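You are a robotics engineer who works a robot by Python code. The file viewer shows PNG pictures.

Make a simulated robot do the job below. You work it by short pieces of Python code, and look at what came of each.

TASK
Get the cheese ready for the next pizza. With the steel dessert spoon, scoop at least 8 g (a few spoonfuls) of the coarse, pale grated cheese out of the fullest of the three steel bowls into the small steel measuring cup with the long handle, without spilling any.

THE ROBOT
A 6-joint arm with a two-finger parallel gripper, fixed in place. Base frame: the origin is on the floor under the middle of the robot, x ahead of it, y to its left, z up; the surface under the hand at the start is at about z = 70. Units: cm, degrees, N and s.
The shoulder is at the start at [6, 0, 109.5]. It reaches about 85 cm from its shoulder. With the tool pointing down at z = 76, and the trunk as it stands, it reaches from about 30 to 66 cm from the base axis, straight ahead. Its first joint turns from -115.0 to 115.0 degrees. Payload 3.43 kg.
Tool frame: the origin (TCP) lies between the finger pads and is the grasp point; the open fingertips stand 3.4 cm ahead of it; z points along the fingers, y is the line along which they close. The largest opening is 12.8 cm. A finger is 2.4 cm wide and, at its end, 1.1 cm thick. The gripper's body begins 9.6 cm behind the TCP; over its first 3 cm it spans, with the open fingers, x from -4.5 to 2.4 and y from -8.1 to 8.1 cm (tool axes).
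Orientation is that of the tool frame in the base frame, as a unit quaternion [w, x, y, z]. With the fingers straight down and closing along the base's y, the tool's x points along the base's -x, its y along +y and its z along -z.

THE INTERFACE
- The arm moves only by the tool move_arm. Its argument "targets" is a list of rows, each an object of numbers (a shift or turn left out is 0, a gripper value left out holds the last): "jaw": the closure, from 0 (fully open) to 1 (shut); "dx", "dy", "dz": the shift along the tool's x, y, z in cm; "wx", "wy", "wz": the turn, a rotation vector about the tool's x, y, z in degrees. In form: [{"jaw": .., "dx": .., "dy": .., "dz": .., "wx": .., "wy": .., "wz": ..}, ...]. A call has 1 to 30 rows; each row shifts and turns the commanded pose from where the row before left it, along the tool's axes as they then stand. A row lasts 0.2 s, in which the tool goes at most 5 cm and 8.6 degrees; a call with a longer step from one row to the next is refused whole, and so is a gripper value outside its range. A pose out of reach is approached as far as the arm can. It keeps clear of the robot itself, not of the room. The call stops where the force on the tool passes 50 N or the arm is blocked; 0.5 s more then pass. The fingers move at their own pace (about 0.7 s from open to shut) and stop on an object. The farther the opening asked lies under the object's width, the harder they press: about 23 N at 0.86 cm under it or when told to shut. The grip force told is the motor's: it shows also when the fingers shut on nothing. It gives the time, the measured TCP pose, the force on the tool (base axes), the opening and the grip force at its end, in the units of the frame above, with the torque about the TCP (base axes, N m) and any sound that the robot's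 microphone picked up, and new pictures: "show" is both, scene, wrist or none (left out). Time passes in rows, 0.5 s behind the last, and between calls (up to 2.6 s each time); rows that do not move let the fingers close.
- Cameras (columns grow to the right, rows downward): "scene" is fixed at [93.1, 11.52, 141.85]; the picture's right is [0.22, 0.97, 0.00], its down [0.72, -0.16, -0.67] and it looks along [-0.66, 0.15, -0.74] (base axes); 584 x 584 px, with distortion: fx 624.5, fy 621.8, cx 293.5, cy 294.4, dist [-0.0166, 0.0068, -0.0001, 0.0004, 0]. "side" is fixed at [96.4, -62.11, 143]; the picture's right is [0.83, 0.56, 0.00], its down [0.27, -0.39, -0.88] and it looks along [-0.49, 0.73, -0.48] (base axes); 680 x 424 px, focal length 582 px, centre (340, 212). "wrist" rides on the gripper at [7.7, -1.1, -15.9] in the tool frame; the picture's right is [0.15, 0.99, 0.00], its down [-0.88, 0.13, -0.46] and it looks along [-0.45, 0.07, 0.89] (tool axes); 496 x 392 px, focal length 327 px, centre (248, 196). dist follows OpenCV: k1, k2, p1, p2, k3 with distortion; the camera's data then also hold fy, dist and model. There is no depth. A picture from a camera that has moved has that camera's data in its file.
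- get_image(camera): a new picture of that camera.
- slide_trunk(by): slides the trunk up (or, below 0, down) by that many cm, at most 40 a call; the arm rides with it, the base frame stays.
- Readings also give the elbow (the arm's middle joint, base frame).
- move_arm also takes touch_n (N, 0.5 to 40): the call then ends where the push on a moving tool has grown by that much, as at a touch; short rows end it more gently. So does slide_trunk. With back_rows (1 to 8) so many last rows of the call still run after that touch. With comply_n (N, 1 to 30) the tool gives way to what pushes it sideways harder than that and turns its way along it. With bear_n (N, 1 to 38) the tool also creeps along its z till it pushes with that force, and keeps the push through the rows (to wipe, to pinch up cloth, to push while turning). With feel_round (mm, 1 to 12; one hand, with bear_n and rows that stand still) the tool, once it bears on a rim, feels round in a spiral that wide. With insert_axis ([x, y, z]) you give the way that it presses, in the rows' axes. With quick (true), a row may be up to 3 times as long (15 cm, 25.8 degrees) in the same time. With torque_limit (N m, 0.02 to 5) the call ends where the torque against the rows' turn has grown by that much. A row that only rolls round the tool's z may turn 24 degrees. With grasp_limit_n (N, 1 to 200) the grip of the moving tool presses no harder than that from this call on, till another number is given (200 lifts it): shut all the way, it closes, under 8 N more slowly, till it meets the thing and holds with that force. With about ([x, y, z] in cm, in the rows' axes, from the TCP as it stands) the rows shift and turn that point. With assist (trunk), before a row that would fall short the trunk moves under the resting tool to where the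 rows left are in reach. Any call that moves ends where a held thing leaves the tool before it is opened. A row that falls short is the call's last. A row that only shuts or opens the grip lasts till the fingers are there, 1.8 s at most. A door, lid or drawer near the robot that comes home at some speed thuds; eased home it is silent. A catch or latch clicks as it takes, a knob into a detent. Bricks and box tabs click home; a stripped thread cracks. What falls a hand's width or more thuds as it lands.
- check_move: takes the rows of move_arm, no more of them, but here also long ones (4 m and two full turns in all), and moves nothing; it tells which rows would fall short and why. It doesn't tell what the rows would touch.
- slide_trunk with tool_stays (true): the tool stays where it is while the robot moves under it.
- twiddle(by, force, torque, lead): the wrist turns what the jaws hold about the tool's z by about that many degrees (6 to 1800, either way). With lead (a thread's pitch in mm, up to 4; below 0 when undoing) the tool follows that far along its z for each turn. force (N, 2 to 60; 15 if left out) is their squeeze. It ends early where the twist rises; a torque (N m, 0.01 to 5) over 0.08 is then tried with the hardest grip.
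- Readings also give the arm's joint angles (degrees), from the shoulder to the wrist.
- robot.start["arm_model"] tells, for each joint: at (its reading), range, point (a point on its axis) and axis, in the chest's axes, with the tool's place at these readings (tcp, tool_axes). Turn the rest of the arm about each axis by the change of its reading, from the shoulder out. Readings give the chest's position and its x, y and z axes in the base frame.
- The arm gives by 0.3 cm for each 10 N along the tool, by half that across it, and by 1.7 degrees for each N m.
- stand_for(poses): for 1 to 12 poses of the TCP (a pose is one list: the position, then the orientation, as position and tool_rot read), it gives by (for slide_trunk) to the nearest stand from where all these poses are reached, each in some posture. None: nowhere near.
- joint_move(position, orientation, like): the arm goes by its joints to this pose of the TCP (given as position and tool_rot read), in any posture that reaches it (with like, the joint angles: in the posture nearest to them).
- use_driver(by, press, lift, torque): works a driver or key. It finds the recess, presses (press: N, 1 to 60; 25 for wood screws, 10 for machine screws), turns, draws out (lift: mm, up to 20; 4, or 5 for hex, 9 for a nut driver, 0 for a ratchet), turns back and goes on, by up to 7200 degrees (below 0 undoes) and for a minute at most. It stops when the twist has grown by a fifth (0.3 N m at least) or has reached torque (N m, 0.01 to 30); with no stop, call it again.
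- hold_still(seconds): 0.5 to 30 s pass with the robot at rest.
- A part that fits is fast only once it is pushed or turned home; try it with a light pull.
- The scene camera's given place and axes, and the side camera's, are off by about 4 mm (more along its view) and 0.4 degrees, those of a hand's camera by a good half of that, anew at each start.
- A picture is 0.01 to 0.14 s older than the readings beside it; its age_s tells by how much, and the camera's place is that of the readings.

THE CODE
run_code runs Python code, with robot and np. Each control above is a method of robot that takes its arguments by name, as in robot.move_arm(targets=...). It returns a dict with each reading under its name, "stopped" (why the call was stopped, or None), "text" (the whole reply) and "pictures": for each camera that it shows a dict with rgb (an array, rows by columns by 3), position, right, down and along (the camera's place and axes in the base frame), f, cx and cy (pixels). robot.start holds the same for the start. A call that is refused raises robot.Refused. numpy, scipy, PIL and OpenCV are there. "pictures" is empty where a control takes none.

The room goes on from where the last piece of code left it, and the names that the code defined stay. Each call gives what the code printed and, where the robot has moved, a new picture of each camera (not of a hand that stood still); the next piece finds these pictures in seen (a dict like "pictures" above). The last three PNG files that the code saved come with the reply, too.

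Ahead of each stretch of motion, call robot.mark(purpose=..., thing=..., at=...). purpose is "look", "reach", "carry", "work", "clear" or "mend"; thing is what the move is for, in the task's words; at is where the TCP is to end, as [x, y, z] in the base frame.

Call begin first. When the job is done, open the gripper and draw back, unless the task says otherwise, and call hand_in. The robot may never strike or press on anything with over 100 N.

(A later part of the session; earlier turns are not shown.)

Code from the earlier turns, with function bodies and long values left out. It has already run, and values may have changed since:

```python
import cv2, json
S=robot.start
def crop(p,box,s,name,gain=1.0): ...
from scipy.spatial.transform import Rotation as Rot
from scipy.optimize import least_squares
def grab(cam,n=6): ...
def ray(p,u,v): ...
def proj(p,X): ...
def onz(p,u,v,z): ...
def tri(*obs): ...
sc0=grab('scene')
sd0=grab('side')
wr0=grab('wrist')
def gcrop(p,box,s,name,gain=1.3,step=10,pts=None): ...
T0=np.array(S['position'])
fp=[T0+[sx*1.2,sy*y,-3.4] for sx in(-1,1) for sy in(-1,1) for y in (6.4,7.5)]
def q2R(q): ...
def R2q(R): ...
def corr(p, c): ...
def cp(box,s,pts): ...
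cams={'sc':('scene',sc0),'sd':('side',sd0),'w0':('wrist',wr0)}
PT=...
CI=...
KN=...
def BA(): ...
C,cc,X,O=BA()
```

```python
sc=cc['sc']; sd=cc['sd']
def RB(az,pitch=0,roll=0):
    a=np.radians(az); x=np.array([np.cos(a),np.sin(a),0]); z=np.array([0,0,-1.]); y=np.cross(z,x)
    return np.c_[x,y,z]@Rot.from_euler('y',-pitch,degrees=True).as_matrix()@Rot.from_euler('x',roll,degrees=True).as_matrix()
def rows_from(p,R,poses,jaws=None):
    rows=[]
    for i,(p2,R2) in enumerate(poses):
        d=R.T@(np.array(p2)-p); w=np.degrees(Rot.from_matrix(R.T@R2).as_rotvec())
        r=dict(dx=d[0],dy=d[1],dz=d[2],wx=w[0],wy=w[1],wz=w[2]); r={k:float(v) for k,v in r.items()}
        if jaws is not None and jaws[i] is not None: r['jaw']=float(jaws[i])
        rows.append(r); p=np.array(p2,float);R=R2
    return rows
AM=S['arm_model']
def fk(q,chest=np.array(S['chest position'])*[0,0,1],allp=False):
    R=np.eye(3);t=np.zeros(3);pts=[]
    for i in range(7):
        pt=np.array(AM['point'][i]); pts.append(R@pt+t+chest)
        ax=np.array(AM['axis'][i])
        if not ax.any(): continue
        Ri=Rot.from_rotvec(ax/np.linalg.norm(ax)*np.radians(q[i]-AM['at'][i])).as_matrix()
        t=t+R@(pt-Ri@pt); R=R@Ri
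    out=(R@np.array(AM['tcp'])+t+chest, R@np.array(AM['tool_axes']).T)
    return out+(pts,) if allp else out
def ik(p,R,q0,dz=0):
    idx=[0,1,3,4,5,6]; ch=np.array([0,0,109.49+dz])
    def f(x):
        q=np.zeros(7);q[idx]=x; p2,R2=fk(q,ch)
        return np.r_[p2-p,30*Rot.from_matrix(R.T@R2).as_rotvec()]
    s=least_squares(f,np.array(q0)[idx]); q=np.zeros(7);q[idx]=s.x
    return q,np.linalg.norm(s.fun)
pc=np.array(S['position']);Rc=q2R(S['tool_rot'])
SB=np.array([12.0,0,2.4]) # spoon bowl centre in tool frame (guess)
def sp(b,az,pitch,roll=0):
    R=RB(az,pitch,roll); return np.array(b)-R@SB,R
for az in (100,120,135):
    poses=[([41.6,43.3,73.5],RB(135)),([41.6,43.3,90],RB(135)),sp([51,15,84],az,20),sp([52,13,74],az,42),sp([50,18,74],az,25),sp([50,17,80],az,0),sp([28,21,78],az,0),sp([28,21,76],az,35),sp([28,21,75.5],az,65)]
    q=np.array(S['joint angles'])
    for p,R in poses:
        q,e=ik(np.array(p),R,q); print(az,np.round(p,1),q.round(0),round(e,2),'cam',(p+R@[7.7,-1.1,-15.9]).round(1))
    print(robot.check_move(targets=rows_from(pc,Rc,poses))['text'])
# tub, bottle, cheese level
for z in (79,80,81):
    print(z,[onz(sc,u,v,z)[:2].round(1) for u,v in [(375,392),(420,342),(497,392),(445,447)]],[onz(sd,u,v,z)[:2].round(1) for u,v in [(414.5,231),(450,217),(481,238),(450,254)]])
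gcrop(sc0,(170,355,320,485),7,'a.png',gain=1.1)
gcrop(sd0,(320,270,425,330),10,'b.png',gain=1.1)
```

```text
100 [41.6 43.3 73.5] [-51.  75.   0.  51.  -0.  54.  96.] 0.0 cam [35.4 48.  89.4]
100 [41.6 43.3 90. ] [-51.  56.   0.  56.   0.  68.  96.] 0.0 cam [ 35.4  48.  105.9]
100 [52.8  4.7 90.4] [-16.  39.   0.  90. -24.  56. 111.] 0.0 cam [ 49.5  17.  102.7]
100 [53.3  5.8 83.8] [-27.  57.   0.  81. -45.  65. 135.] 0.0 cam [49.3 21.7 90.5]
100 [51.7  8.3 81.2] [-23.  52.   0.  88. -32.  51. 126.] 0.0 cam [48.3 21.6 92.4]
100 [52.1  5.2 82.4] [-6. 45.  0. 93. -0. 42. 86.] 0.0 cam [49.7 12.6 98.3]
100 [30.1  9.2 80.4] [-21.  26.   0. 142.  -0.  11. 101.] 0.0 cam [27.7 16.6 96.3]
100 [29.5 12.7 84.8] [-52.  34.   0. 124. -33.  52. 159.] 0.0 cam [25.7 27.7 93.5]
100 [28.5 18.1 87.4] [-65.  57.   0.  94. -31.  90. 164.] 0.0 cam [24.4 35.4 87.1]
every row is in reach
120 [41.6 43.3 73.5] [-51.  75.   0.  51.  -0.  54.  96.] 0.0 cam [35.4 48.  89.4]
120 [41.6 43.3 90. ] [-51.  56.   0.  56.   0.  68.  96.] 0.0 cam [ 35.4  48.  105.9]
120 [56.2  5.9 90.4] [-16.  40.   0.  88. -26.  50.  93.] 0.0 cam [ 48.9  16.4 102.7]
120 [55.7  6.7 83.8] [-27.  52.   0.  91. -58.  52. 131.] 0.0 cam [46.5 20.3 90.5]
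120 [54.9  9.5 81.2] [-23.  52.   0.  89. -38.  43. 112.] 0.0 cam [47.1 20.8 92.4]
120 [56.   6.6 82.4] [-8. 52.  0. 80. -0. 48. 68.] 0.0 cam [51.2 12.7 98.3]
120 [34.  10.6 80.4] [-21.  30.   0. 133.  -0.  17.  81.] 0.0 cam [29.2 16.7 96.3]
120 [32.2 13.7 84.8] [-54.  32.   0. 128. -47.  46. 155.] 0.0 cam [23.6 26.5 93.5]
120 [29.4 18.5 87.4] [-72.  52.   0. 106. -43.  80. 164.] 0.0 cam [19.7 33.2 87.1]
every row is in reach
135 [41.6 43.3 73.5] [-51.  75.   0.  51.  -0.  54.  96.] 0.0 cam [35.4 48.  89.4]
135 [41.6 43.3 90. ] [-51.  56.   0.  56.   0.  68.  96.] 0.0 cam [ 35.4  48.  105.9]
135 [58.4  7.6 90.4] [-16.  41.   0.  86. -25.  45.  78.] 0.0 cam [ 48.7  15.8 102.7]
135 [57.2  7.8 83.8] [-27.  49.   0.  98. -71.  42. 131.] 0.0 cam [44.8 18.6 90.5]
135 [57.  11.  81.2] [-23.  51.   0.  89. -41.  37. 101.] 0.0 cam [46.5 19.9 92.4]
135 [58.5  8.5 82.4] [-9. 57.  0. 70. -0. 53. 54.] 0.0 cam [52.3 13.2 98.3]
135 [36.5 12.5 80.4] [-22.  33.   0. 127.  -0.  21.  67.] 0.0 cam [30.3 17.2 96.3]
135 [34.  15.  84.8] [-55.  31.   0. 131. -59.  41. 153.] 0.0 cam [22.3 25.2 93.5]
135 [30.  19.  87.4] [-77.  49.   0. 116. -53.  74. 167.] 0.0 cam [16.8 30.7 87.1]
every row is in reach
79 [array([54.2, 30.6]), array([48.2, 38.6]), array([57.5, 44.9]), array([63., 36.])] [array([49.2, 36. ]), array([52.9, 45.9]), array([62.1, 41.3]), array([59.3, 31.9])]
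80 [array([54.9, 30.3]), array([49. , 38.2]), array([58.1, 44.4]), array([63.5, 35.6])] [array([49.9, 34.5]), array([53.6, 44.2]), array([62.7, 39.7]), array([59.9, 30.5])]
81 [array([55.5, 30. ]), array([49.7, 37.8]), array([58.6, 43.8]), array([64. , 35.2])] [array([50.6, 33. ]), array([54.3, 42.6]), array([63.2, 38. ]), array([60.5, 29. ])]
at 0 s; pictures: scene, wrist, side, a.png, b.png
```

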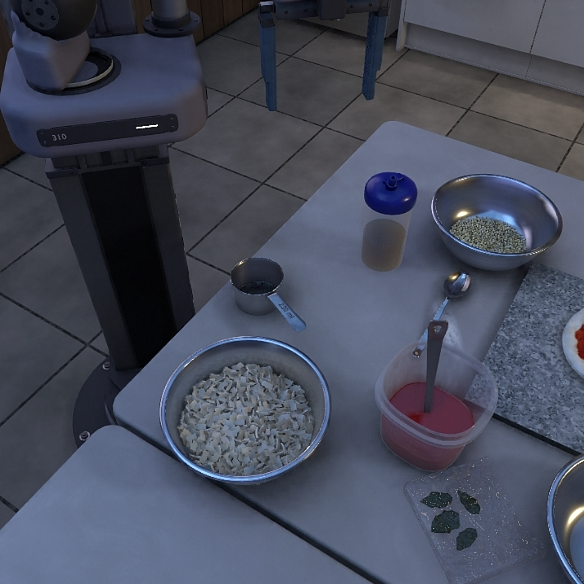

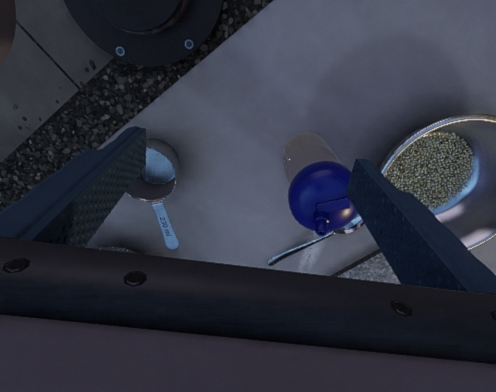

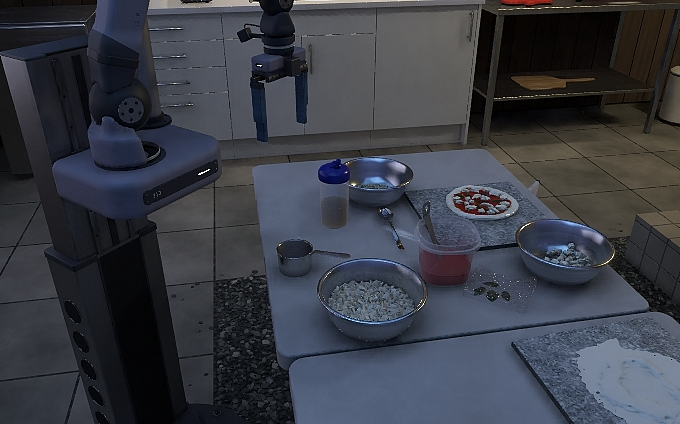

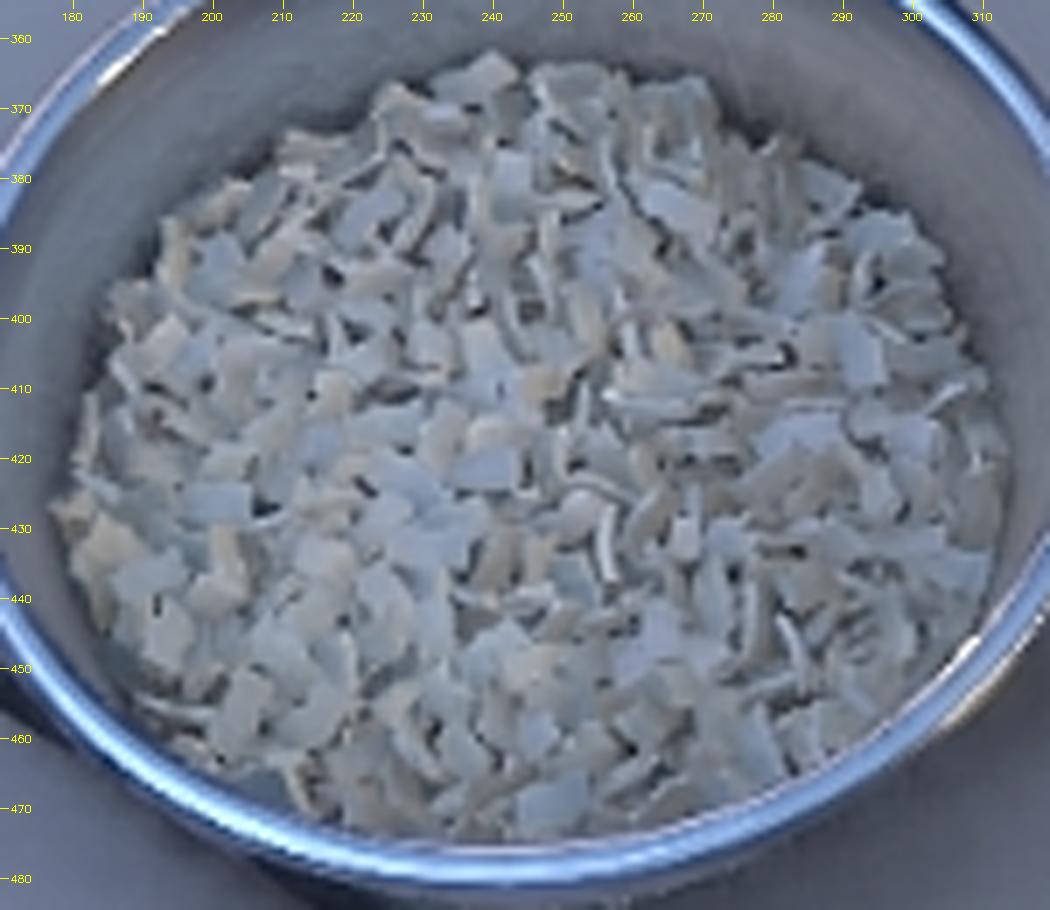

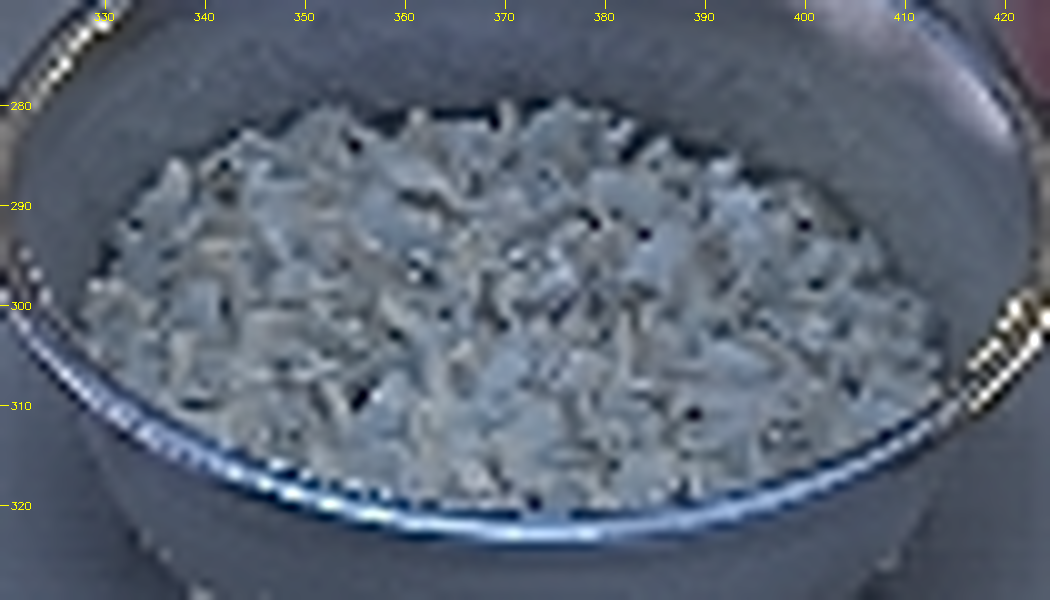

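```python
from scipy.spatial.transform import Slerp
from scipy.interpolate import CubicSpline, PchipInterpolator
def ease(t): return t*t*(3-2*t)
last=S
def go(poses,jaws=None,**kw):
    global pc,Rc,last
    rows=rows_from(pc,Rc,poses,jaws)
    for i in range(0,len(rows),30):
        r=robot.move_arm(targets=rows[i:i+30],**kw); last=r
        pm=np.array(r['position']);Rm=q2R(r['tool_rot'])
        pe,Re=poses[min(i+30,len(rows))-1]
        if r['stopped']:
            pc,Rc=pm,Rm; print('STOPPED',r['text']); return r
        pc,Rc=np.array(pe,float),Re
    print('t',r['t'],'pos',r['position'],'err',(pm-pc).round(2),np.degrees(Rot.from_matrix(Rc.T@Rm).as_rotvec()).round(2),'F',r['wrist_force'],'M',r['moment'],'open',r['opening'],r['gripper_force'],'q',r['joint angles'])
    extra=[l for l in r['text'].split('\n') if not l.split(':')[0] in ('t','position','tool_rot','wrist_force','moment','opening','gripper_force','joint angles','elbow','trunk travel left (down, up)','chest position','chest axes')]
    if extra: print(extra)
    return r
def bez(P,t):
    P=[np.array(p,float) for p in P]
    while len(P)>1: P=[a+(b-a)*t for a,b in zip(P,P[1:])]
    return P[0]
n=11
ts=[ease((i+1)/n) for i in range(n)]
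poses=[(bez([pc,[32,43.5,99],[37.3,47.5,88]],t),RB(180-45*t)) for t in ts]
robot.mark(purpose='reach',thing='steel dessert spoon',at=[41.5,43.4,73.4])
r=go(poses,[0.62*t for t in ts])
wr1=grab('wrist');sc1=grab('scene');sd1=grab('side')
T1=(np.array(r['position']),q2R(r['tool_rot']))
gcrop(wr1,(170,0,350,270),4,'a.png',pts=None,step=20)
gcrop(sc1,(330,60,530,300),4,'b.png',step=20)
gcrop(sd1,(320,30,460,230),5,'c.png',step=20)
```

```text
t 3.1 pos [37.32, 47.5, 88.33] err [0.02 0.   0.33] [ 0.11 -0.04 -0.23] F [-0.1, 0.6, -0.2] M [0.01, 0.0, -0.02] open 4.86 0.0 q [-56.6, 60.4, 0.0, 51.2, 0.1, 68.7, 101.4]
["joints allow a turn about the tool's z of: [70.0, -270.0]"]
at 3 s; pictures: scene, wrist, side, a.png, b.png, c.png
```

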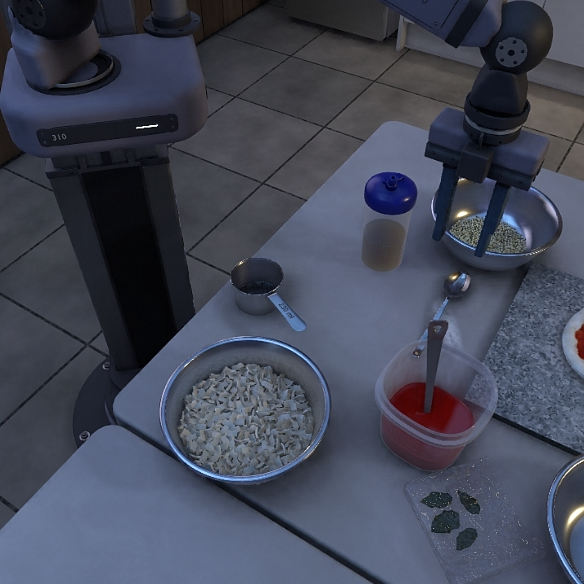

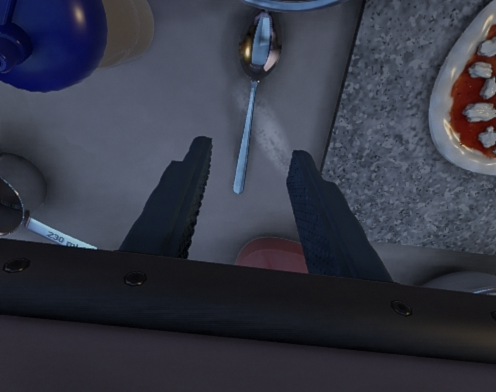

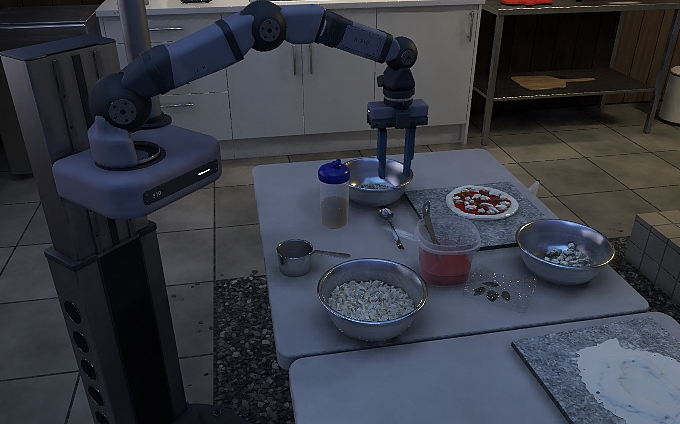

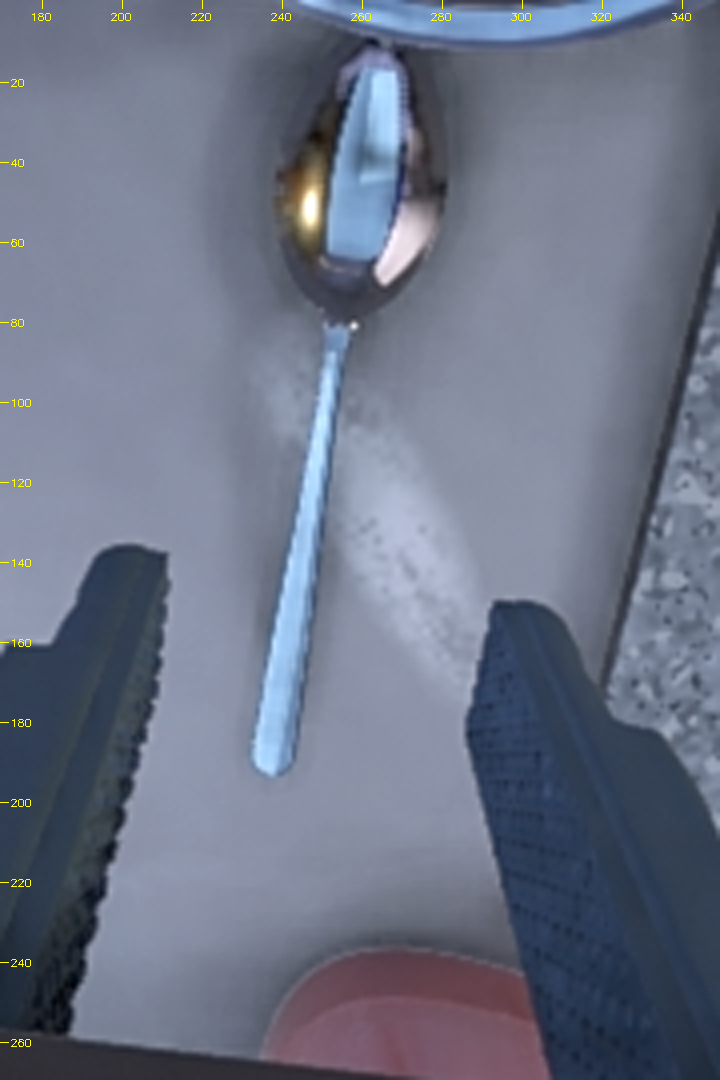

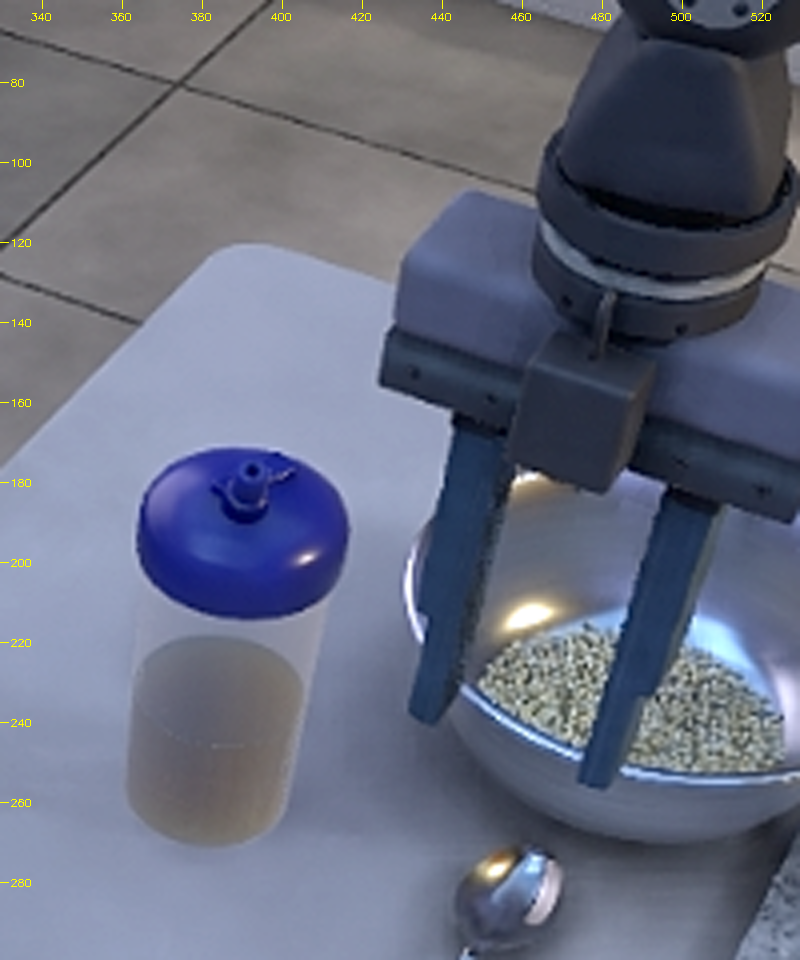

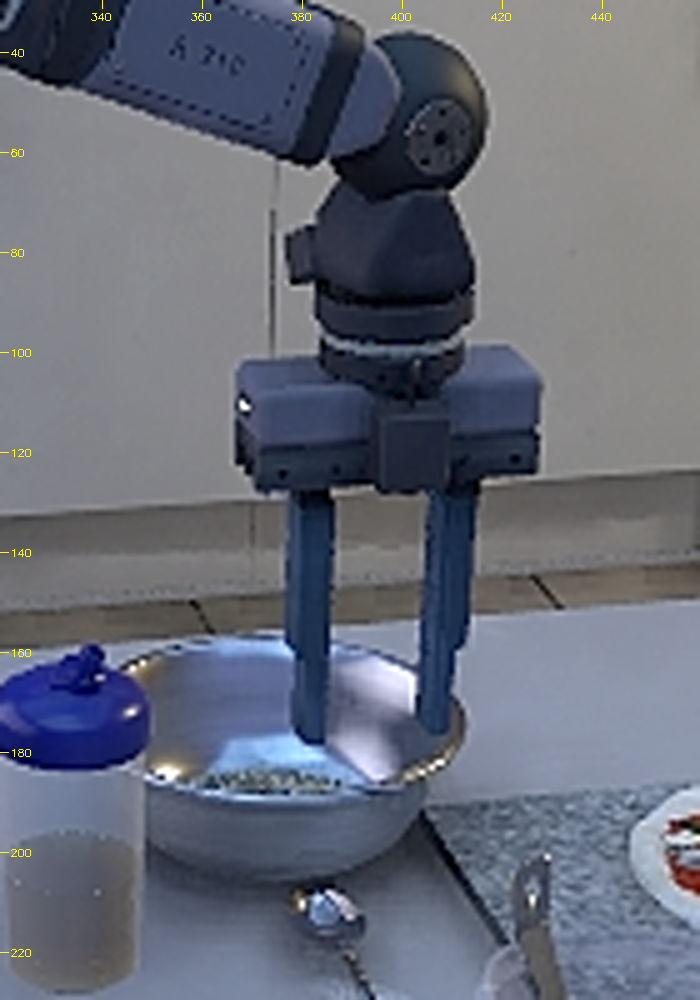

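```python
print(T1[1].T@(wr1['position']-T1[0]), last['chest position'], last['elbow'])
print(fk(last['joint angles'])[0], fk(S['joint angles'])[0])
def fpts(T,op): return [T[0]+T[1]@[sx*1.2,sy*y,3.4] for sx in(-1,1) for sy in(-1,1) for y in (op/2,op/2+1.1)]
f1=fpts(T1,4.86)
gcrop(corr(sc1,C['scene']),(420,200,510,270),10,'a.png',pts=f1)
gcrop(corr(sd1,C['side']),(365,140,425,190),14,'b.png',pts=f1)
gcrop(corr(wr1,C['wrist']),(185,120,325,210),7,'c.png',pts=f1)
```

```text
[  7.50188431  -1.15930975 -15.93360075] [0.18, 0.0, 109.49] [21.32, 23.33, 120.92]
[37.27915873 47.51290535 88.11861868] [16.14491438 33.1809322  99.32919853]
at 3 s; pictures: a.png, b.png, c.png
```

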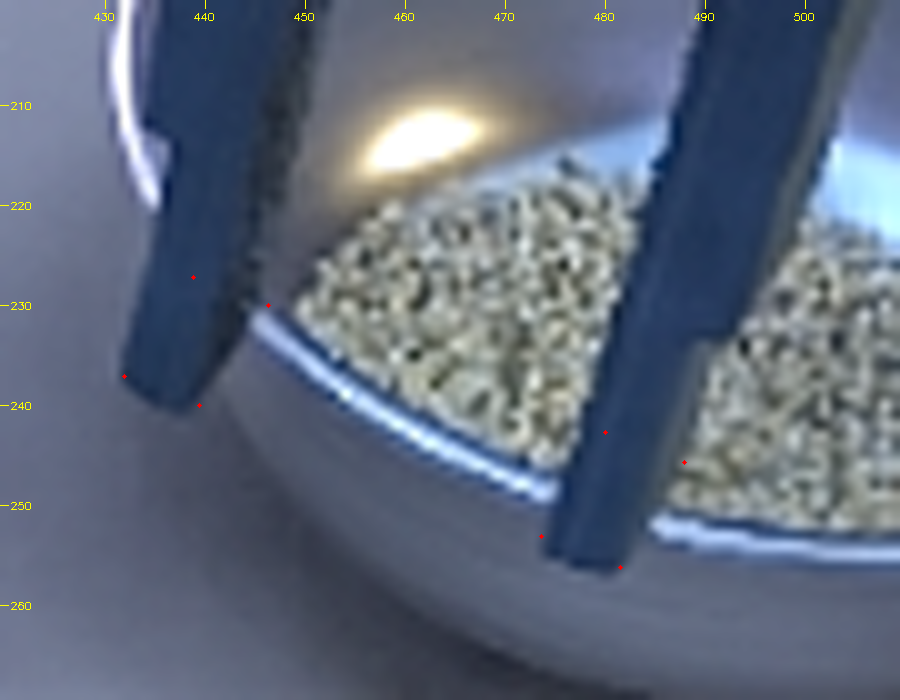

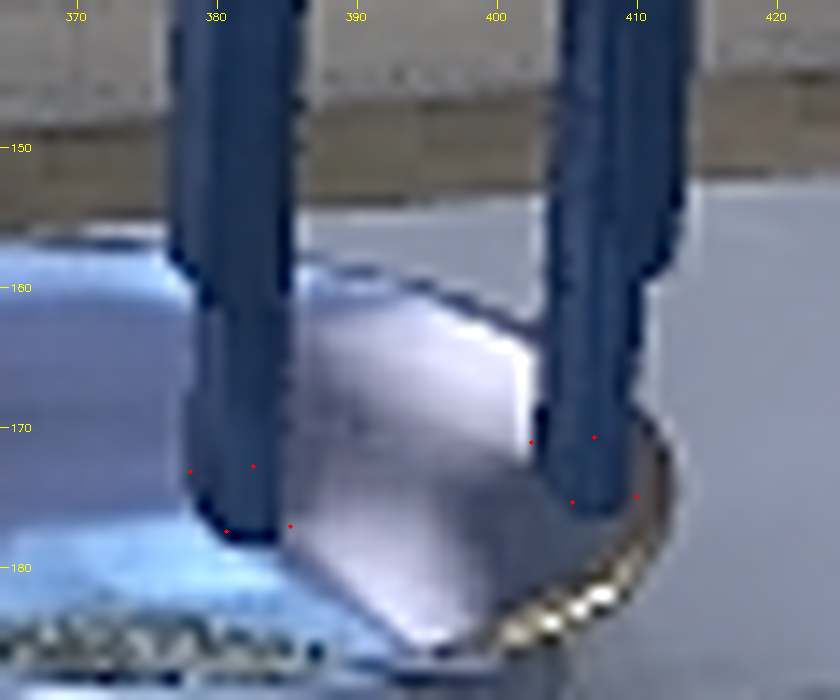

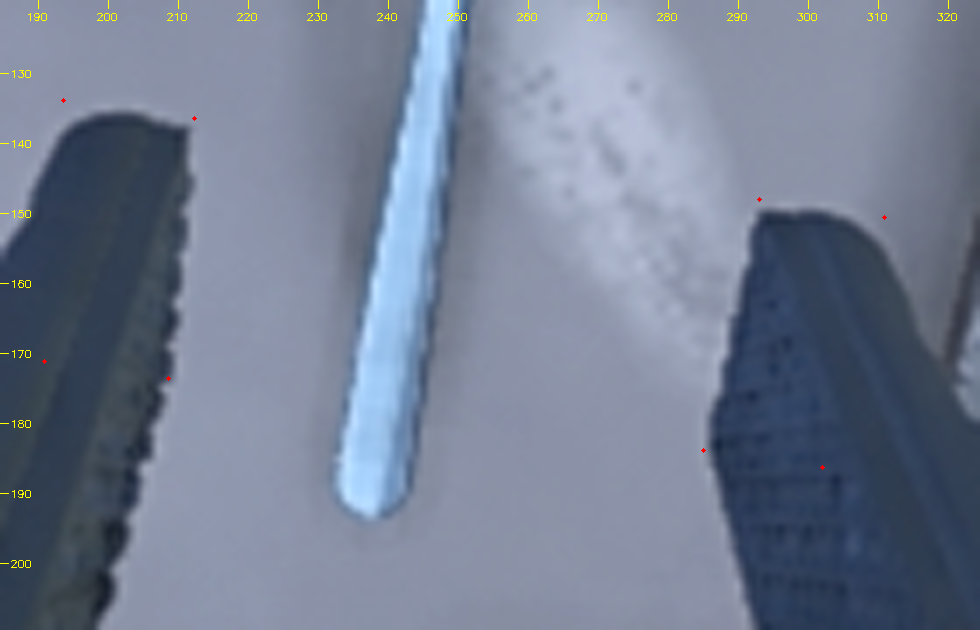

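```python
pc=pc+[0,0,0.15]
# wrist camera from commanded pose and mean mounting
M0=q2R(S['tool_rot']).T@np.array([wr0['right'],wr0['down'],wr0['along']]).T
M1=T1[1].T@np.array([wr1['right'],wr1['down'],wr1['along']]).T
print(M0.round(3),M1.round(3))
CM=Rot.from_matrix([M0,M1]).mean().as_matrix()
def wcam(p,pos,R):
    q=dict(p); q['position']=np.array(pos)+R@[7.65,-1.13,-15.93]; q['right'],q['down'],q['along']=(R@CM).T; return q
T0=np.array([16.14,33.18,99.33])
cams['w0']=('wrist',wcam(wr0,T0,RB(180))); cams['w1']=('wrist',wcam(wr1,pc,Rc))
PT['end'].append(('w1',237.2,193.3)); PT['neck'].append(('w1',254.3,80.8)); PT['tip'].append(('w1',264,9.5))
def tp(x,y,z=3.4): return pc+Rc@[x,y,z]
KN=[('w0',T0+[-1.1,-6.4,-3.4],145.5,128.5,1.5),('w0',T0+[-1.1,6.4,-3.4],355.5,158.5,1.5),
    ('w0',T0+[1.1,-6.4,-3.4],145.5,165,2),('w0',T0+[1.1,6.4,-3.4],346,192,2),
    ('sd',T0+[0,-6.95,-3.4],262,140.3,1),('sd',T0+[0,6.95,-3.4],301.5,122,1),
    ('w1',tp(1.1,-2.43),211.5,138,1),('w1',tp(1.1,2.43),292.8,150,1),('w1',tp(-1.1,2.43),286,182.5,1.5),
    ('sc',tp(-1.1,-2.95),435,239.5,.8),('sc',tp(-1.1,2.95),477.7,256,.8),
    ('sd',tp(-1.1,-2.95),382.5,178,.8),('sd',tp(-1.1,2.95),407.2,176,.8)]
C,cc,X,O=BA()
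sc=cc['sc'];sd=cc['sd'];w1=cc['w1']
d=X['tip']-X['end']; print('az',np.degrees(np.arctan2(d[1],d[0])),np.linalg.norm(d))
g=wr1['rgb'].astype(float)[:,:,2]
for v in range(86,194,8):
    row=g[v,225:265]; bg=np.median(np.r_[row[:4]]); pk=row.max(); th=(bg+pk)/2
    ii=np.where(row>th)[0]; k=row.argmax()
    a=k
    while row[a-1]>th:a-=1
    b=k
    while row[b+1]>th:b+=1
    ua=225+a-(row[a]-th)/(row[a]-row[a-1]); ub=225+b+(row[b]-th)/(row[b]-row[b+1])
    A=onz(w1,ua,v,70.8);B=onz(w1,ub,v,70.8); m=(A+B)/2
    print(v,round(ua,1),round(ub,1),'w',np.linalg.norm(A-B).round(2),m.round(2),'from end',np.linalg.norm((m-X['end'])[:2]).round(1))
print('bowl width',np.linalg.norm(onz(w1,238.5,48,71.2)-onz(w1,280.5,52,71.2)))
# arch: intersect w0 rays with the spoon's vertical plane
u=d*[1,1,0];u/=np.linalg.norm(u); nrm=np.array([u[1],-u[0],0])
for (a,b) in [(269,262.5),(275,258.5),(281,255),(290,250.5),(300,246),(310,241.7),(320,237.3),(332,232)]:
    o,dd=ray(cc['w0'],a,b); q=o+dd*((X['end']-o)@nrm)/(dd@nrm); print(((q-X['end'])@u).round(1),q[2].round(2))
```

```text
[[ 0.145 -0.88  -0.451]
 [ 0.989  0.129  0.067]
 [-0.    -0.456  0.89 ]] [[ 0.145 -0.881 -0.451]
 [ 0.989  0.131  0.064]
 [ 0.002 -0.455  0.89 ]]
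cost 17.270427495569045 134
scene [ 0.13 -0.2   0.09  0.4   0.08 -0.05]
side [ 0.05 -0.04 -0.03 -0.25  0.11  0.2 ]
wrist [-0.09  0.19  0.55 -0.07 -0.02 -0.03]
end [44.11 40.71 70.15]
neck [35.3  49.55 71.13]
tip [31.05 53.68 71.73]
ladle [49.89 39.31 85.09]
noz [25.48 41.64 88.05]
cuph [39.63 25.27 75.07]
cuph0 [32.12 22.58 75.07]
bowl [51.   15.39 77.35 10.39]
cup [27.99 21.01 75.13  4.04]
az 135.20796419813882 18.478429600469905
86 251.9 256.0 w 0.4 [35.69 49.24 70.8 ] from end 12.0
94 250.1 253.1 w 0.29 [36.15 48.62 70.8 ] from end 11.2
102 248.6 252.1 w 0.34 [36.69 48.06 70.8 ] from end 10.4
110 247.2 251.0 w 0.37 [37.25 47.5  70.8 ] from end 9.7
118 245.7 249.9 w 0.42 [37.81 46.93 70.8 ] from end 8.9
126 244.6 248.8 w 0.42 [38.4  46.35 70.8 ] from end 8.0
134 242.8 247.7 w 0.51 [38.98 45.73 70.8 ] from end 7.2
142 241.5 246.8 w 0.55 [39.59 45.12 70.8 ] from end 6.3
150 239.6 245.7 w 0.64 [40.19 44.47 70.8 ] from end 5.4
158 238.3 244.5 w 0.66 [40.83 43.82 70.8 ] from end 4.5
166 236.6 243.3 w 0.72 [41.46 43.15 70.8 ] from end 3.6
174 235.5 241.8 w 0.69 [42.12 42.46 70.8 ] from end 2.7
182 233.6 240.3 w 0.73 [42.78 41.73 70.8 ] from end 1.7
190 233.4 239.4 w 0.67 [43.52 41.08 70.8 ] from end 0.7
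bowl width 3.831734045632874
0.1 69.85
1.4 69.72
2.6 69.72
4.4 69.91
6.4 70.24
8.3 70.61
10.1 70.94
12.2 71.32
at 3 s; pictures: none, as the robot has not moved
```

```python
AZ0=135.2
G=X['end']+4.7*u; G[2]=74.1
print(G)
robot.mark(purpose='reach',thing='steel dessert spoon',at=[G[0],G[1],73.3])
n=9; ts=[ease((i+1)/n) for i in range(n)]
poses=[(bez([pc,[G[0],G[1],81],G],t),RB(AZ0)) for t in ts]
r=go(poses,[0.62+0.15*t for t in ts])
r=go([(G-[0,0,0.1*(i+1)],RB(AZ0)) for i in range(15)],touch_n=2.0)
wr2=grab('wrist')
gcrop(wr2,(170,0,330,260),4,'a.png',step=20)
```

```text
[40.77928389 44.02305374 74.1       ]
t 5.4 pos [40.69, 44.06, 73.99] err [-0.09  0.04 -0.11] [ 0.06 -0.15 -0.13] F [0.1, -0.9, 0.2] M [-0.03, 0.0, 0.02] open 3.03 0.0 q [-51.7, 74.3, 0.0, 51.8, -0.1, 54.0, 96.5]
["joints allow a turn about the tool's z of: [70.0, -270.0]"]
STOPPED t: 7.8
position: [40.75, 43.83, 73.41]
tool_rot: [0.0, 0.38, 0.925, 0.0]
wrist_force: [-0.8, 0.6, -0.1]
moment: [0.0, 0.0, 0.01]
opening: 3.05
gripper_force: 0.1
joint angles: [-51.7, 75.3, 0.0, 51.0, 0.0, 53.8, 96.4]
elbow: [24.09, 22.96, 113.96]
joints allow a turn about the tool's z of: [70.0, -270.0]
trunk travel left (down, up): [-77.5, 21.5]
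chest position: [0.18, -0.01, 109.49]
chest axes: [[1.0, 0.0, 0.0], [0.0, 1.0, 0.0001], [0.0, -0.0001, 1.0]]
stopped in row 10: the force on the tool changed by as much as was asked; the commanded pose now lies on the row's line, as far along as the tool got
at 8 s; pictures: scene, wrist, side, a.png
```

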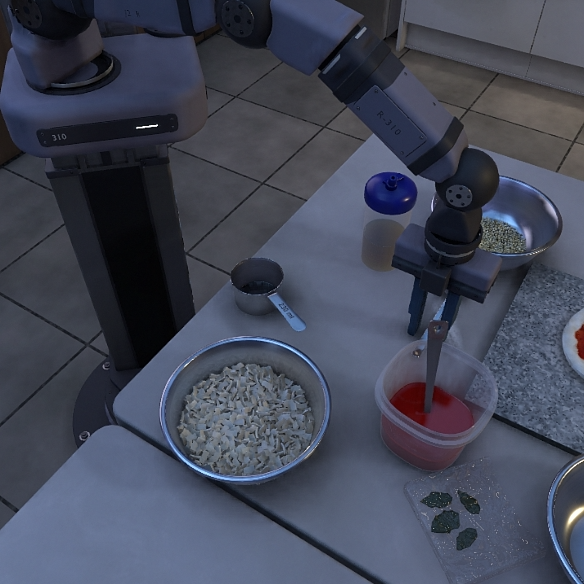

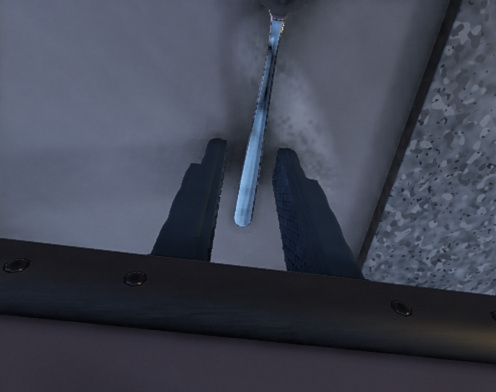

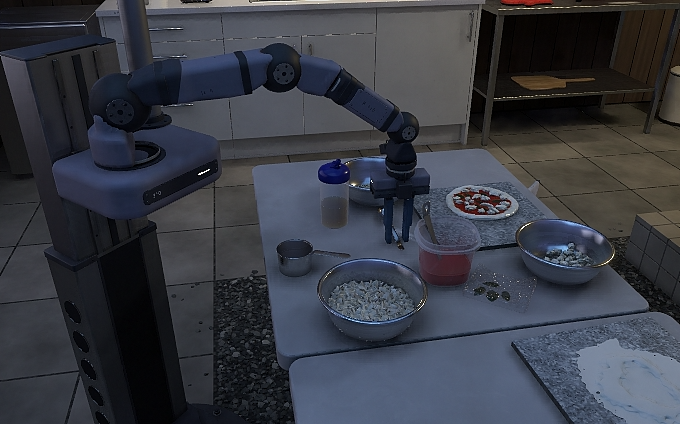

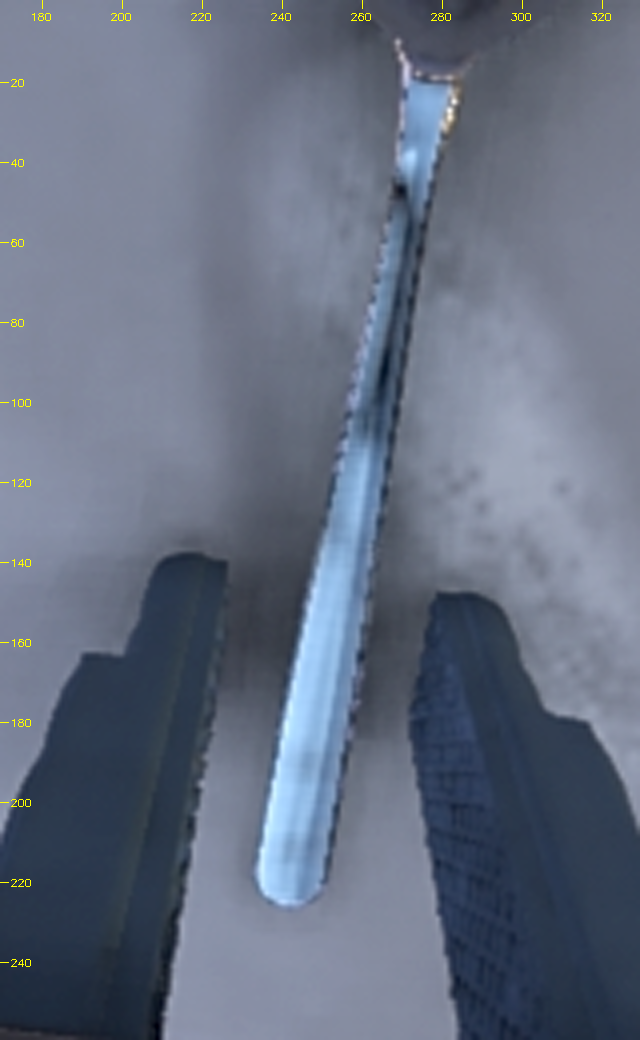

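```python
pc=np.array([G[0],G[1],73.4]);Rc=RB(AZ0)
GP=pc+Rc@[0,0.12,-0.04]
r=go([(GP,Rc)]*4,[0.86,1.0,1.0,1.0])
wr3=grab('wrist',3)
gcrop(wr3,(170,0,330,260),4,'a.png',step=20)
if 0.5<r['opening']<1.3:
    robot.mark(purpose='carry',thing='steel dessert spoon to the cheese bowl',at=[55,7,89])
    r=go([(GP+[0,0,z],RB(AZ0)) for z in (0.4,1.5,3.2,5,6.2,6.6)])
    wr4=grab('wrist',3);sc4=grab('scene');sd4=grab('side')
    gcrop(wr4,(170,0,330,260),4,'a.png',step=20)
    gcrop(sc4,(390,200,510,360),7,'b.png')
    gcrop(sd4,(360,160,430,260),10,'c.png')
```

```text
t 8.8 pos [40.84, 43.95, 73.41] err [-0.02 -0.16 -0.03] [ 0.    0.   -0.13] F [-0.2, -0.4, 0.1] M [0.02, -0.01, 0.03] open 1.06 22.9 q [-51.6, 75.7, 0.0, 50.3, 0.0, 54.1, 96.4]
['mean force: [0.04, -0.09, -0.1]', "joints allow a turn about the tool's z of: [70.0, -270.0]"]
t 10.5 pos [40.94, 43.94, 80.09] err [ 0.08 -0.17  0.05] [ 0.12 -0.3  -0.13] F [-0.2, -0.4, 0.8] M [0.0, -0.02, -0.02] open 1.06 22.6 q [-51.6, 66.5, 0.0, 55.2, -0.2, 58.4, 96.4]
["joints allow a turn about the tool's z of: [70.0, -270.0]"]
at 10 s; pictures: scene, wrist, side, a.png, b.png, c.png
```

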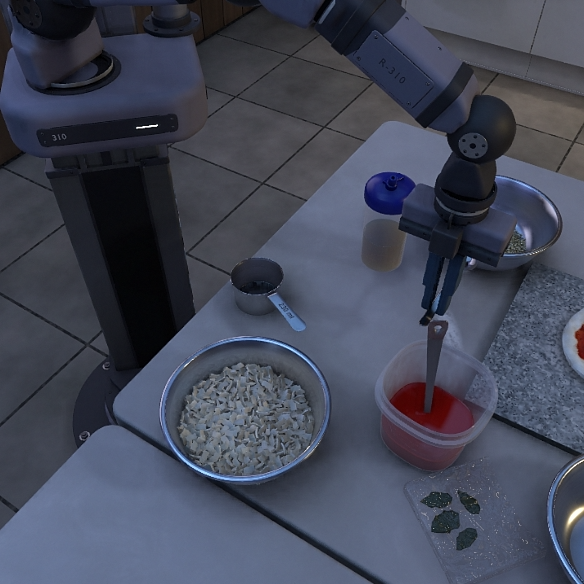

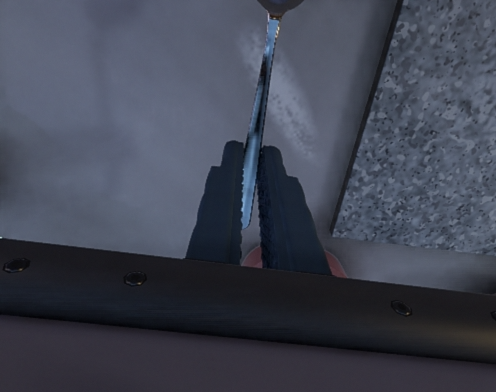

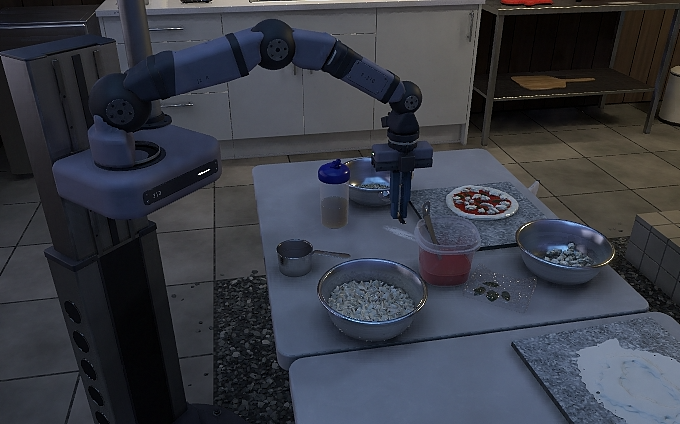

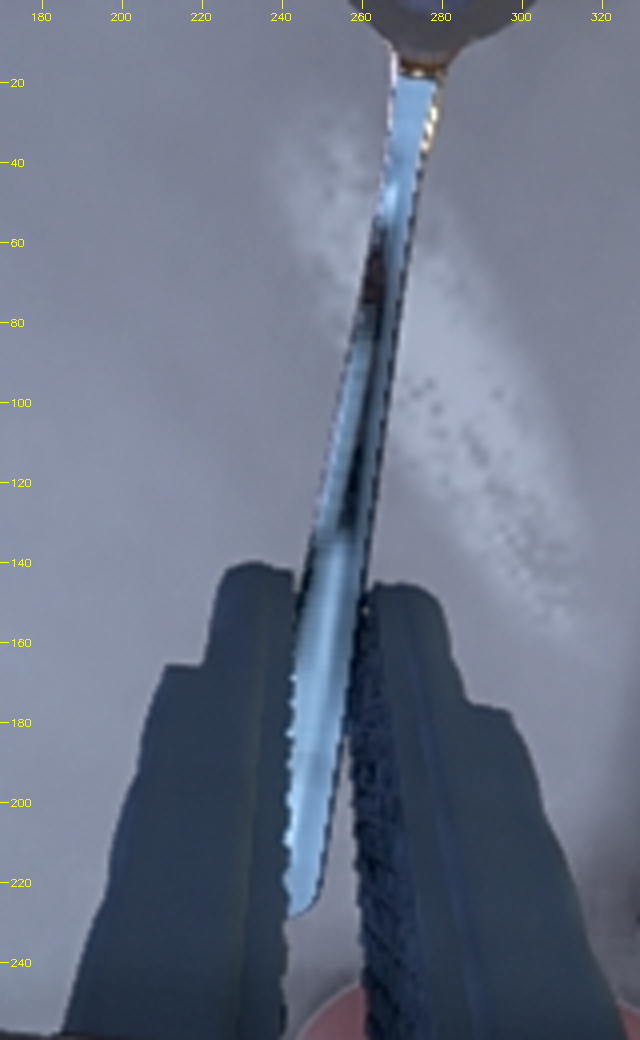

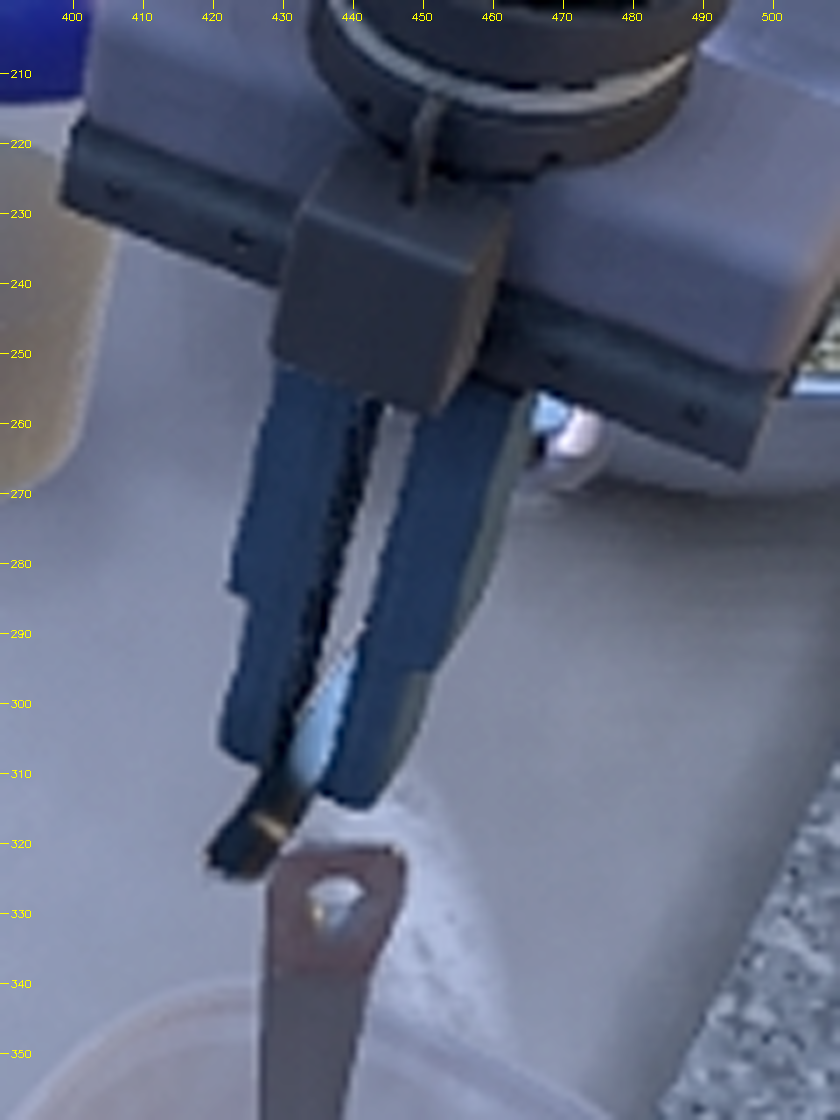

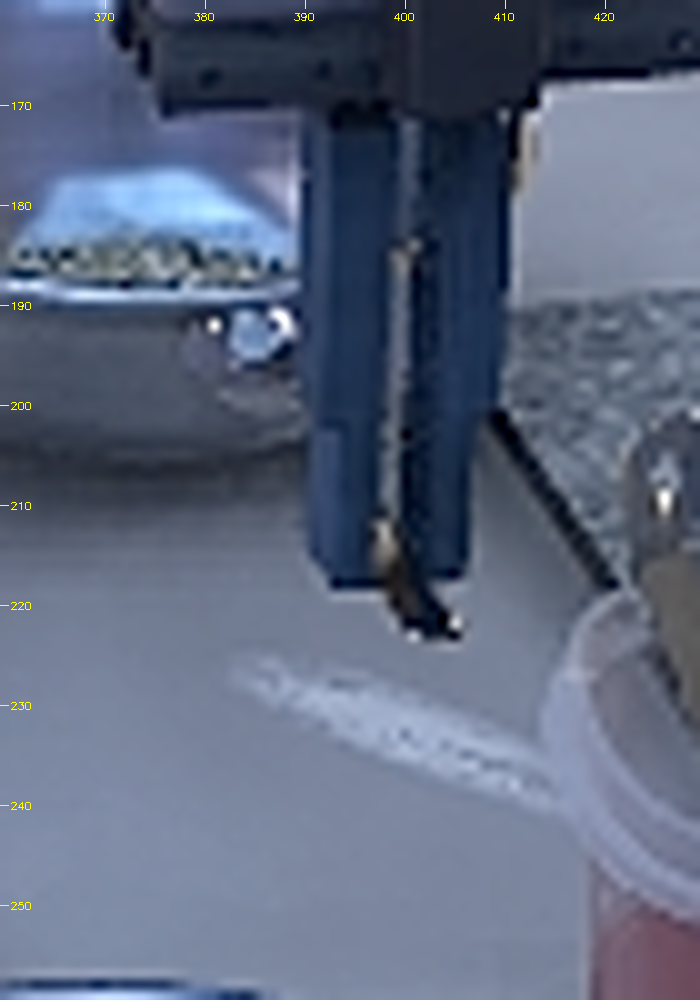

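```python
BC=O['bowl'][:2].copy(); CC=O['cup'][:2].copy()
E=[(sc,p) for p in [(179,428),(186,398),(200,383),(222,371),(255,364),(285,379),(303,396),(313,422),(311,440),(188,456)]]+[(sd,p) for p in [(328,300),(336,288),(352,281),(372,280),(392,286),(406,293),(414,306)]]
s=least_squares(lambda x:[np.linalg.norm(onz(c,*p,x[0])[:2]-BC)-x[1] for c,p in E],[74,8]); print('cheese edge z,r',s.x,s.fun.round(2))
# plane sweep
def samp(c,im,z,cx,cy,h=2.5):
    xs=np.arange(-h,h,0.1); gx,gy=np.meshgrid(xs+cx,xs+cy)
    q=proj(c,np.c_[gx.ravel(),gy.ravel(),np.full(gx.size,z)]).astype(np.float32)
    a=cv2.remap(im,q[:,0].reshape(gx.shape),q[:,1].reshape(gx.shape),cv2.INTER_LINEAR)
    a=cv2.GaussianBlur(a,(0,0),1.5)-cv2.GaussianBlur(a,(0,0),8); return (a-a.mean())/a.std()
A=sc0['rgb'][:,:,2].astype(np.float32);B=sd0['rgb'][:,:,2].astype(np.float32)
zs=np.arange(71.5,77,0.1)
for dx,dy in [(0,0),(-3.5,0),(0,3.5),(3,1),(0,-3),(-3,3)]:
    v=[(samp(sc,A,z,BC[0]+dx,BC[1]+dy)*samp(sd,B,z,BC[0]+dx,BC[1]+dy)).mean() for z in zs]
    print(dx,dy,zs[np.argmax(v)].round(1),round(max(v),2))
print('bottle',tri((sc,389.5,193),(sd,334,173),(cc['w0'],325,197)))
# bowl outer profile silhouettes in side view
for uv in [(328.5,312),(332,322),(340,330.5),(352,337),(370,341),(390,338.5),(402,333),(410,325),(414,315)]:
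    o,dd=ray(sd,*uv); t=np.linspace(90,130,4001); Q=o+t[:,None]*dd; rr=np.linalg.norm(Q[:,:2]-BC,axis=1)
    print(uv,[ (z,round(rr[np.argmin(abs(Q[:,2]-z))],1)) for z in (70,70.5,71,72,73,74,75,76)])
```

```text
cheese edge z,r [73.19105408  8.41446078] [ 0.14  0.31  0.18  0.02  0.33 -0.58 -0.48 -0.1   0.09  0.15  0.08  0.43  0.4   0.03 -0.61 -0.23 -0.14]
0 0 73.5 0.48
-3.5 0 73.8 0.52
0 3.5 73.2 0.58
3 1 73.2 0.51
0 -3 73.8 0.45
-3 3 73.5 0.45
bottle (array([23.69, 42.43, 83.72]), [0.1, 0.07, 0.06])
(328.5, 312) [(70, np.float64(8.5)), (70.5, np.float64(8.4)), (71, np.float64(8.3)), (72, np.float64(8.2)), (73, np.float64(8.3)), (74, np.float64(8.6)), (75, np.float64(9.1)), (76, np.float64(9.7))]
(332, 322) [(70, np.float64(7.6)), (70.5, np.float64(7.7)), (71, np.float64(7.8)), (72, np.float64(8.2)), (73, np.float64(8.8)), (74, np.float64(9.5)), (75, np.float64(10.2)), (76, np.float64(11.1))]
(340, 330.5) [(70, np.float64(6.9)), (70.5, np.float64(7.2)), (71, np.float64(7.6)), (72, np.float64(8.4)), (73, np.float64(9.2)), (74, np.float64(10.2)), (75, np.float64(11.1)), (76, np.float64(12.1))]
(352, 337) [(70, np.float64(6.5)), (70.5, np.float64(7.0)), (71, np.float64(7.5)), (72, np.float64(8.5)), (73, np.float64(9.6)), (74, np.float64(10.7)), (75, np.float64(11.8)), (76, np.float64(12.9))]
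(370, 341) [(70, np.float64(6.5)), (70.5, np.float64(7.1)), (71, np.float64(7.6)), (72, np.float64(8.8)), (73, np.float64(9.9)), (74, np.float64(11.0)), (75, np.float64(12.2)), (76, np.float64(13.3))]
(390, 338.5) [(70, np.float64(6.7)), (70.5, np.float64(7.2)), (71, np.float64(7.7)), (72, np.float64(8.7)), (73, np.float64(9.7)), (74, np.float64(10.8)), (75, np.float64(11.8)), (76, np.float64(12.9))]
(402, 333) [(70, np.float64(7.1)), (70.5, np.float64(7.4)), (71, np.float64(7.8)), (72, np.float64(8.5)), (73, np.float64(9.4)), (74, np.float64(10.3)), (75, np.float64(11.2)), (76, np.float64(12.2))]
(410, 325) [(70, np.float64(7.7)), (70.5, np.float64(7.8)), (71, np.float64(8.0)), (72, np.float64(8.3)), (73, np.float64(8.9)), (74, np.float64(9.5)), (75, np.float64(10.3)), (76, np.float64(11.2))]
(414, 315) [(70, np.float64(8.7)), (70.5, np.float64(8.5)), (71, np.float64(8.4)), (72, np.float64(8.3)), (73, np.float64(8.4)), (74, np.float64(8.7)), (75, np.float64(9.2)), (76, np.float64(9.8))]
at 10 s; pictures: none, as the robot has not moved
```

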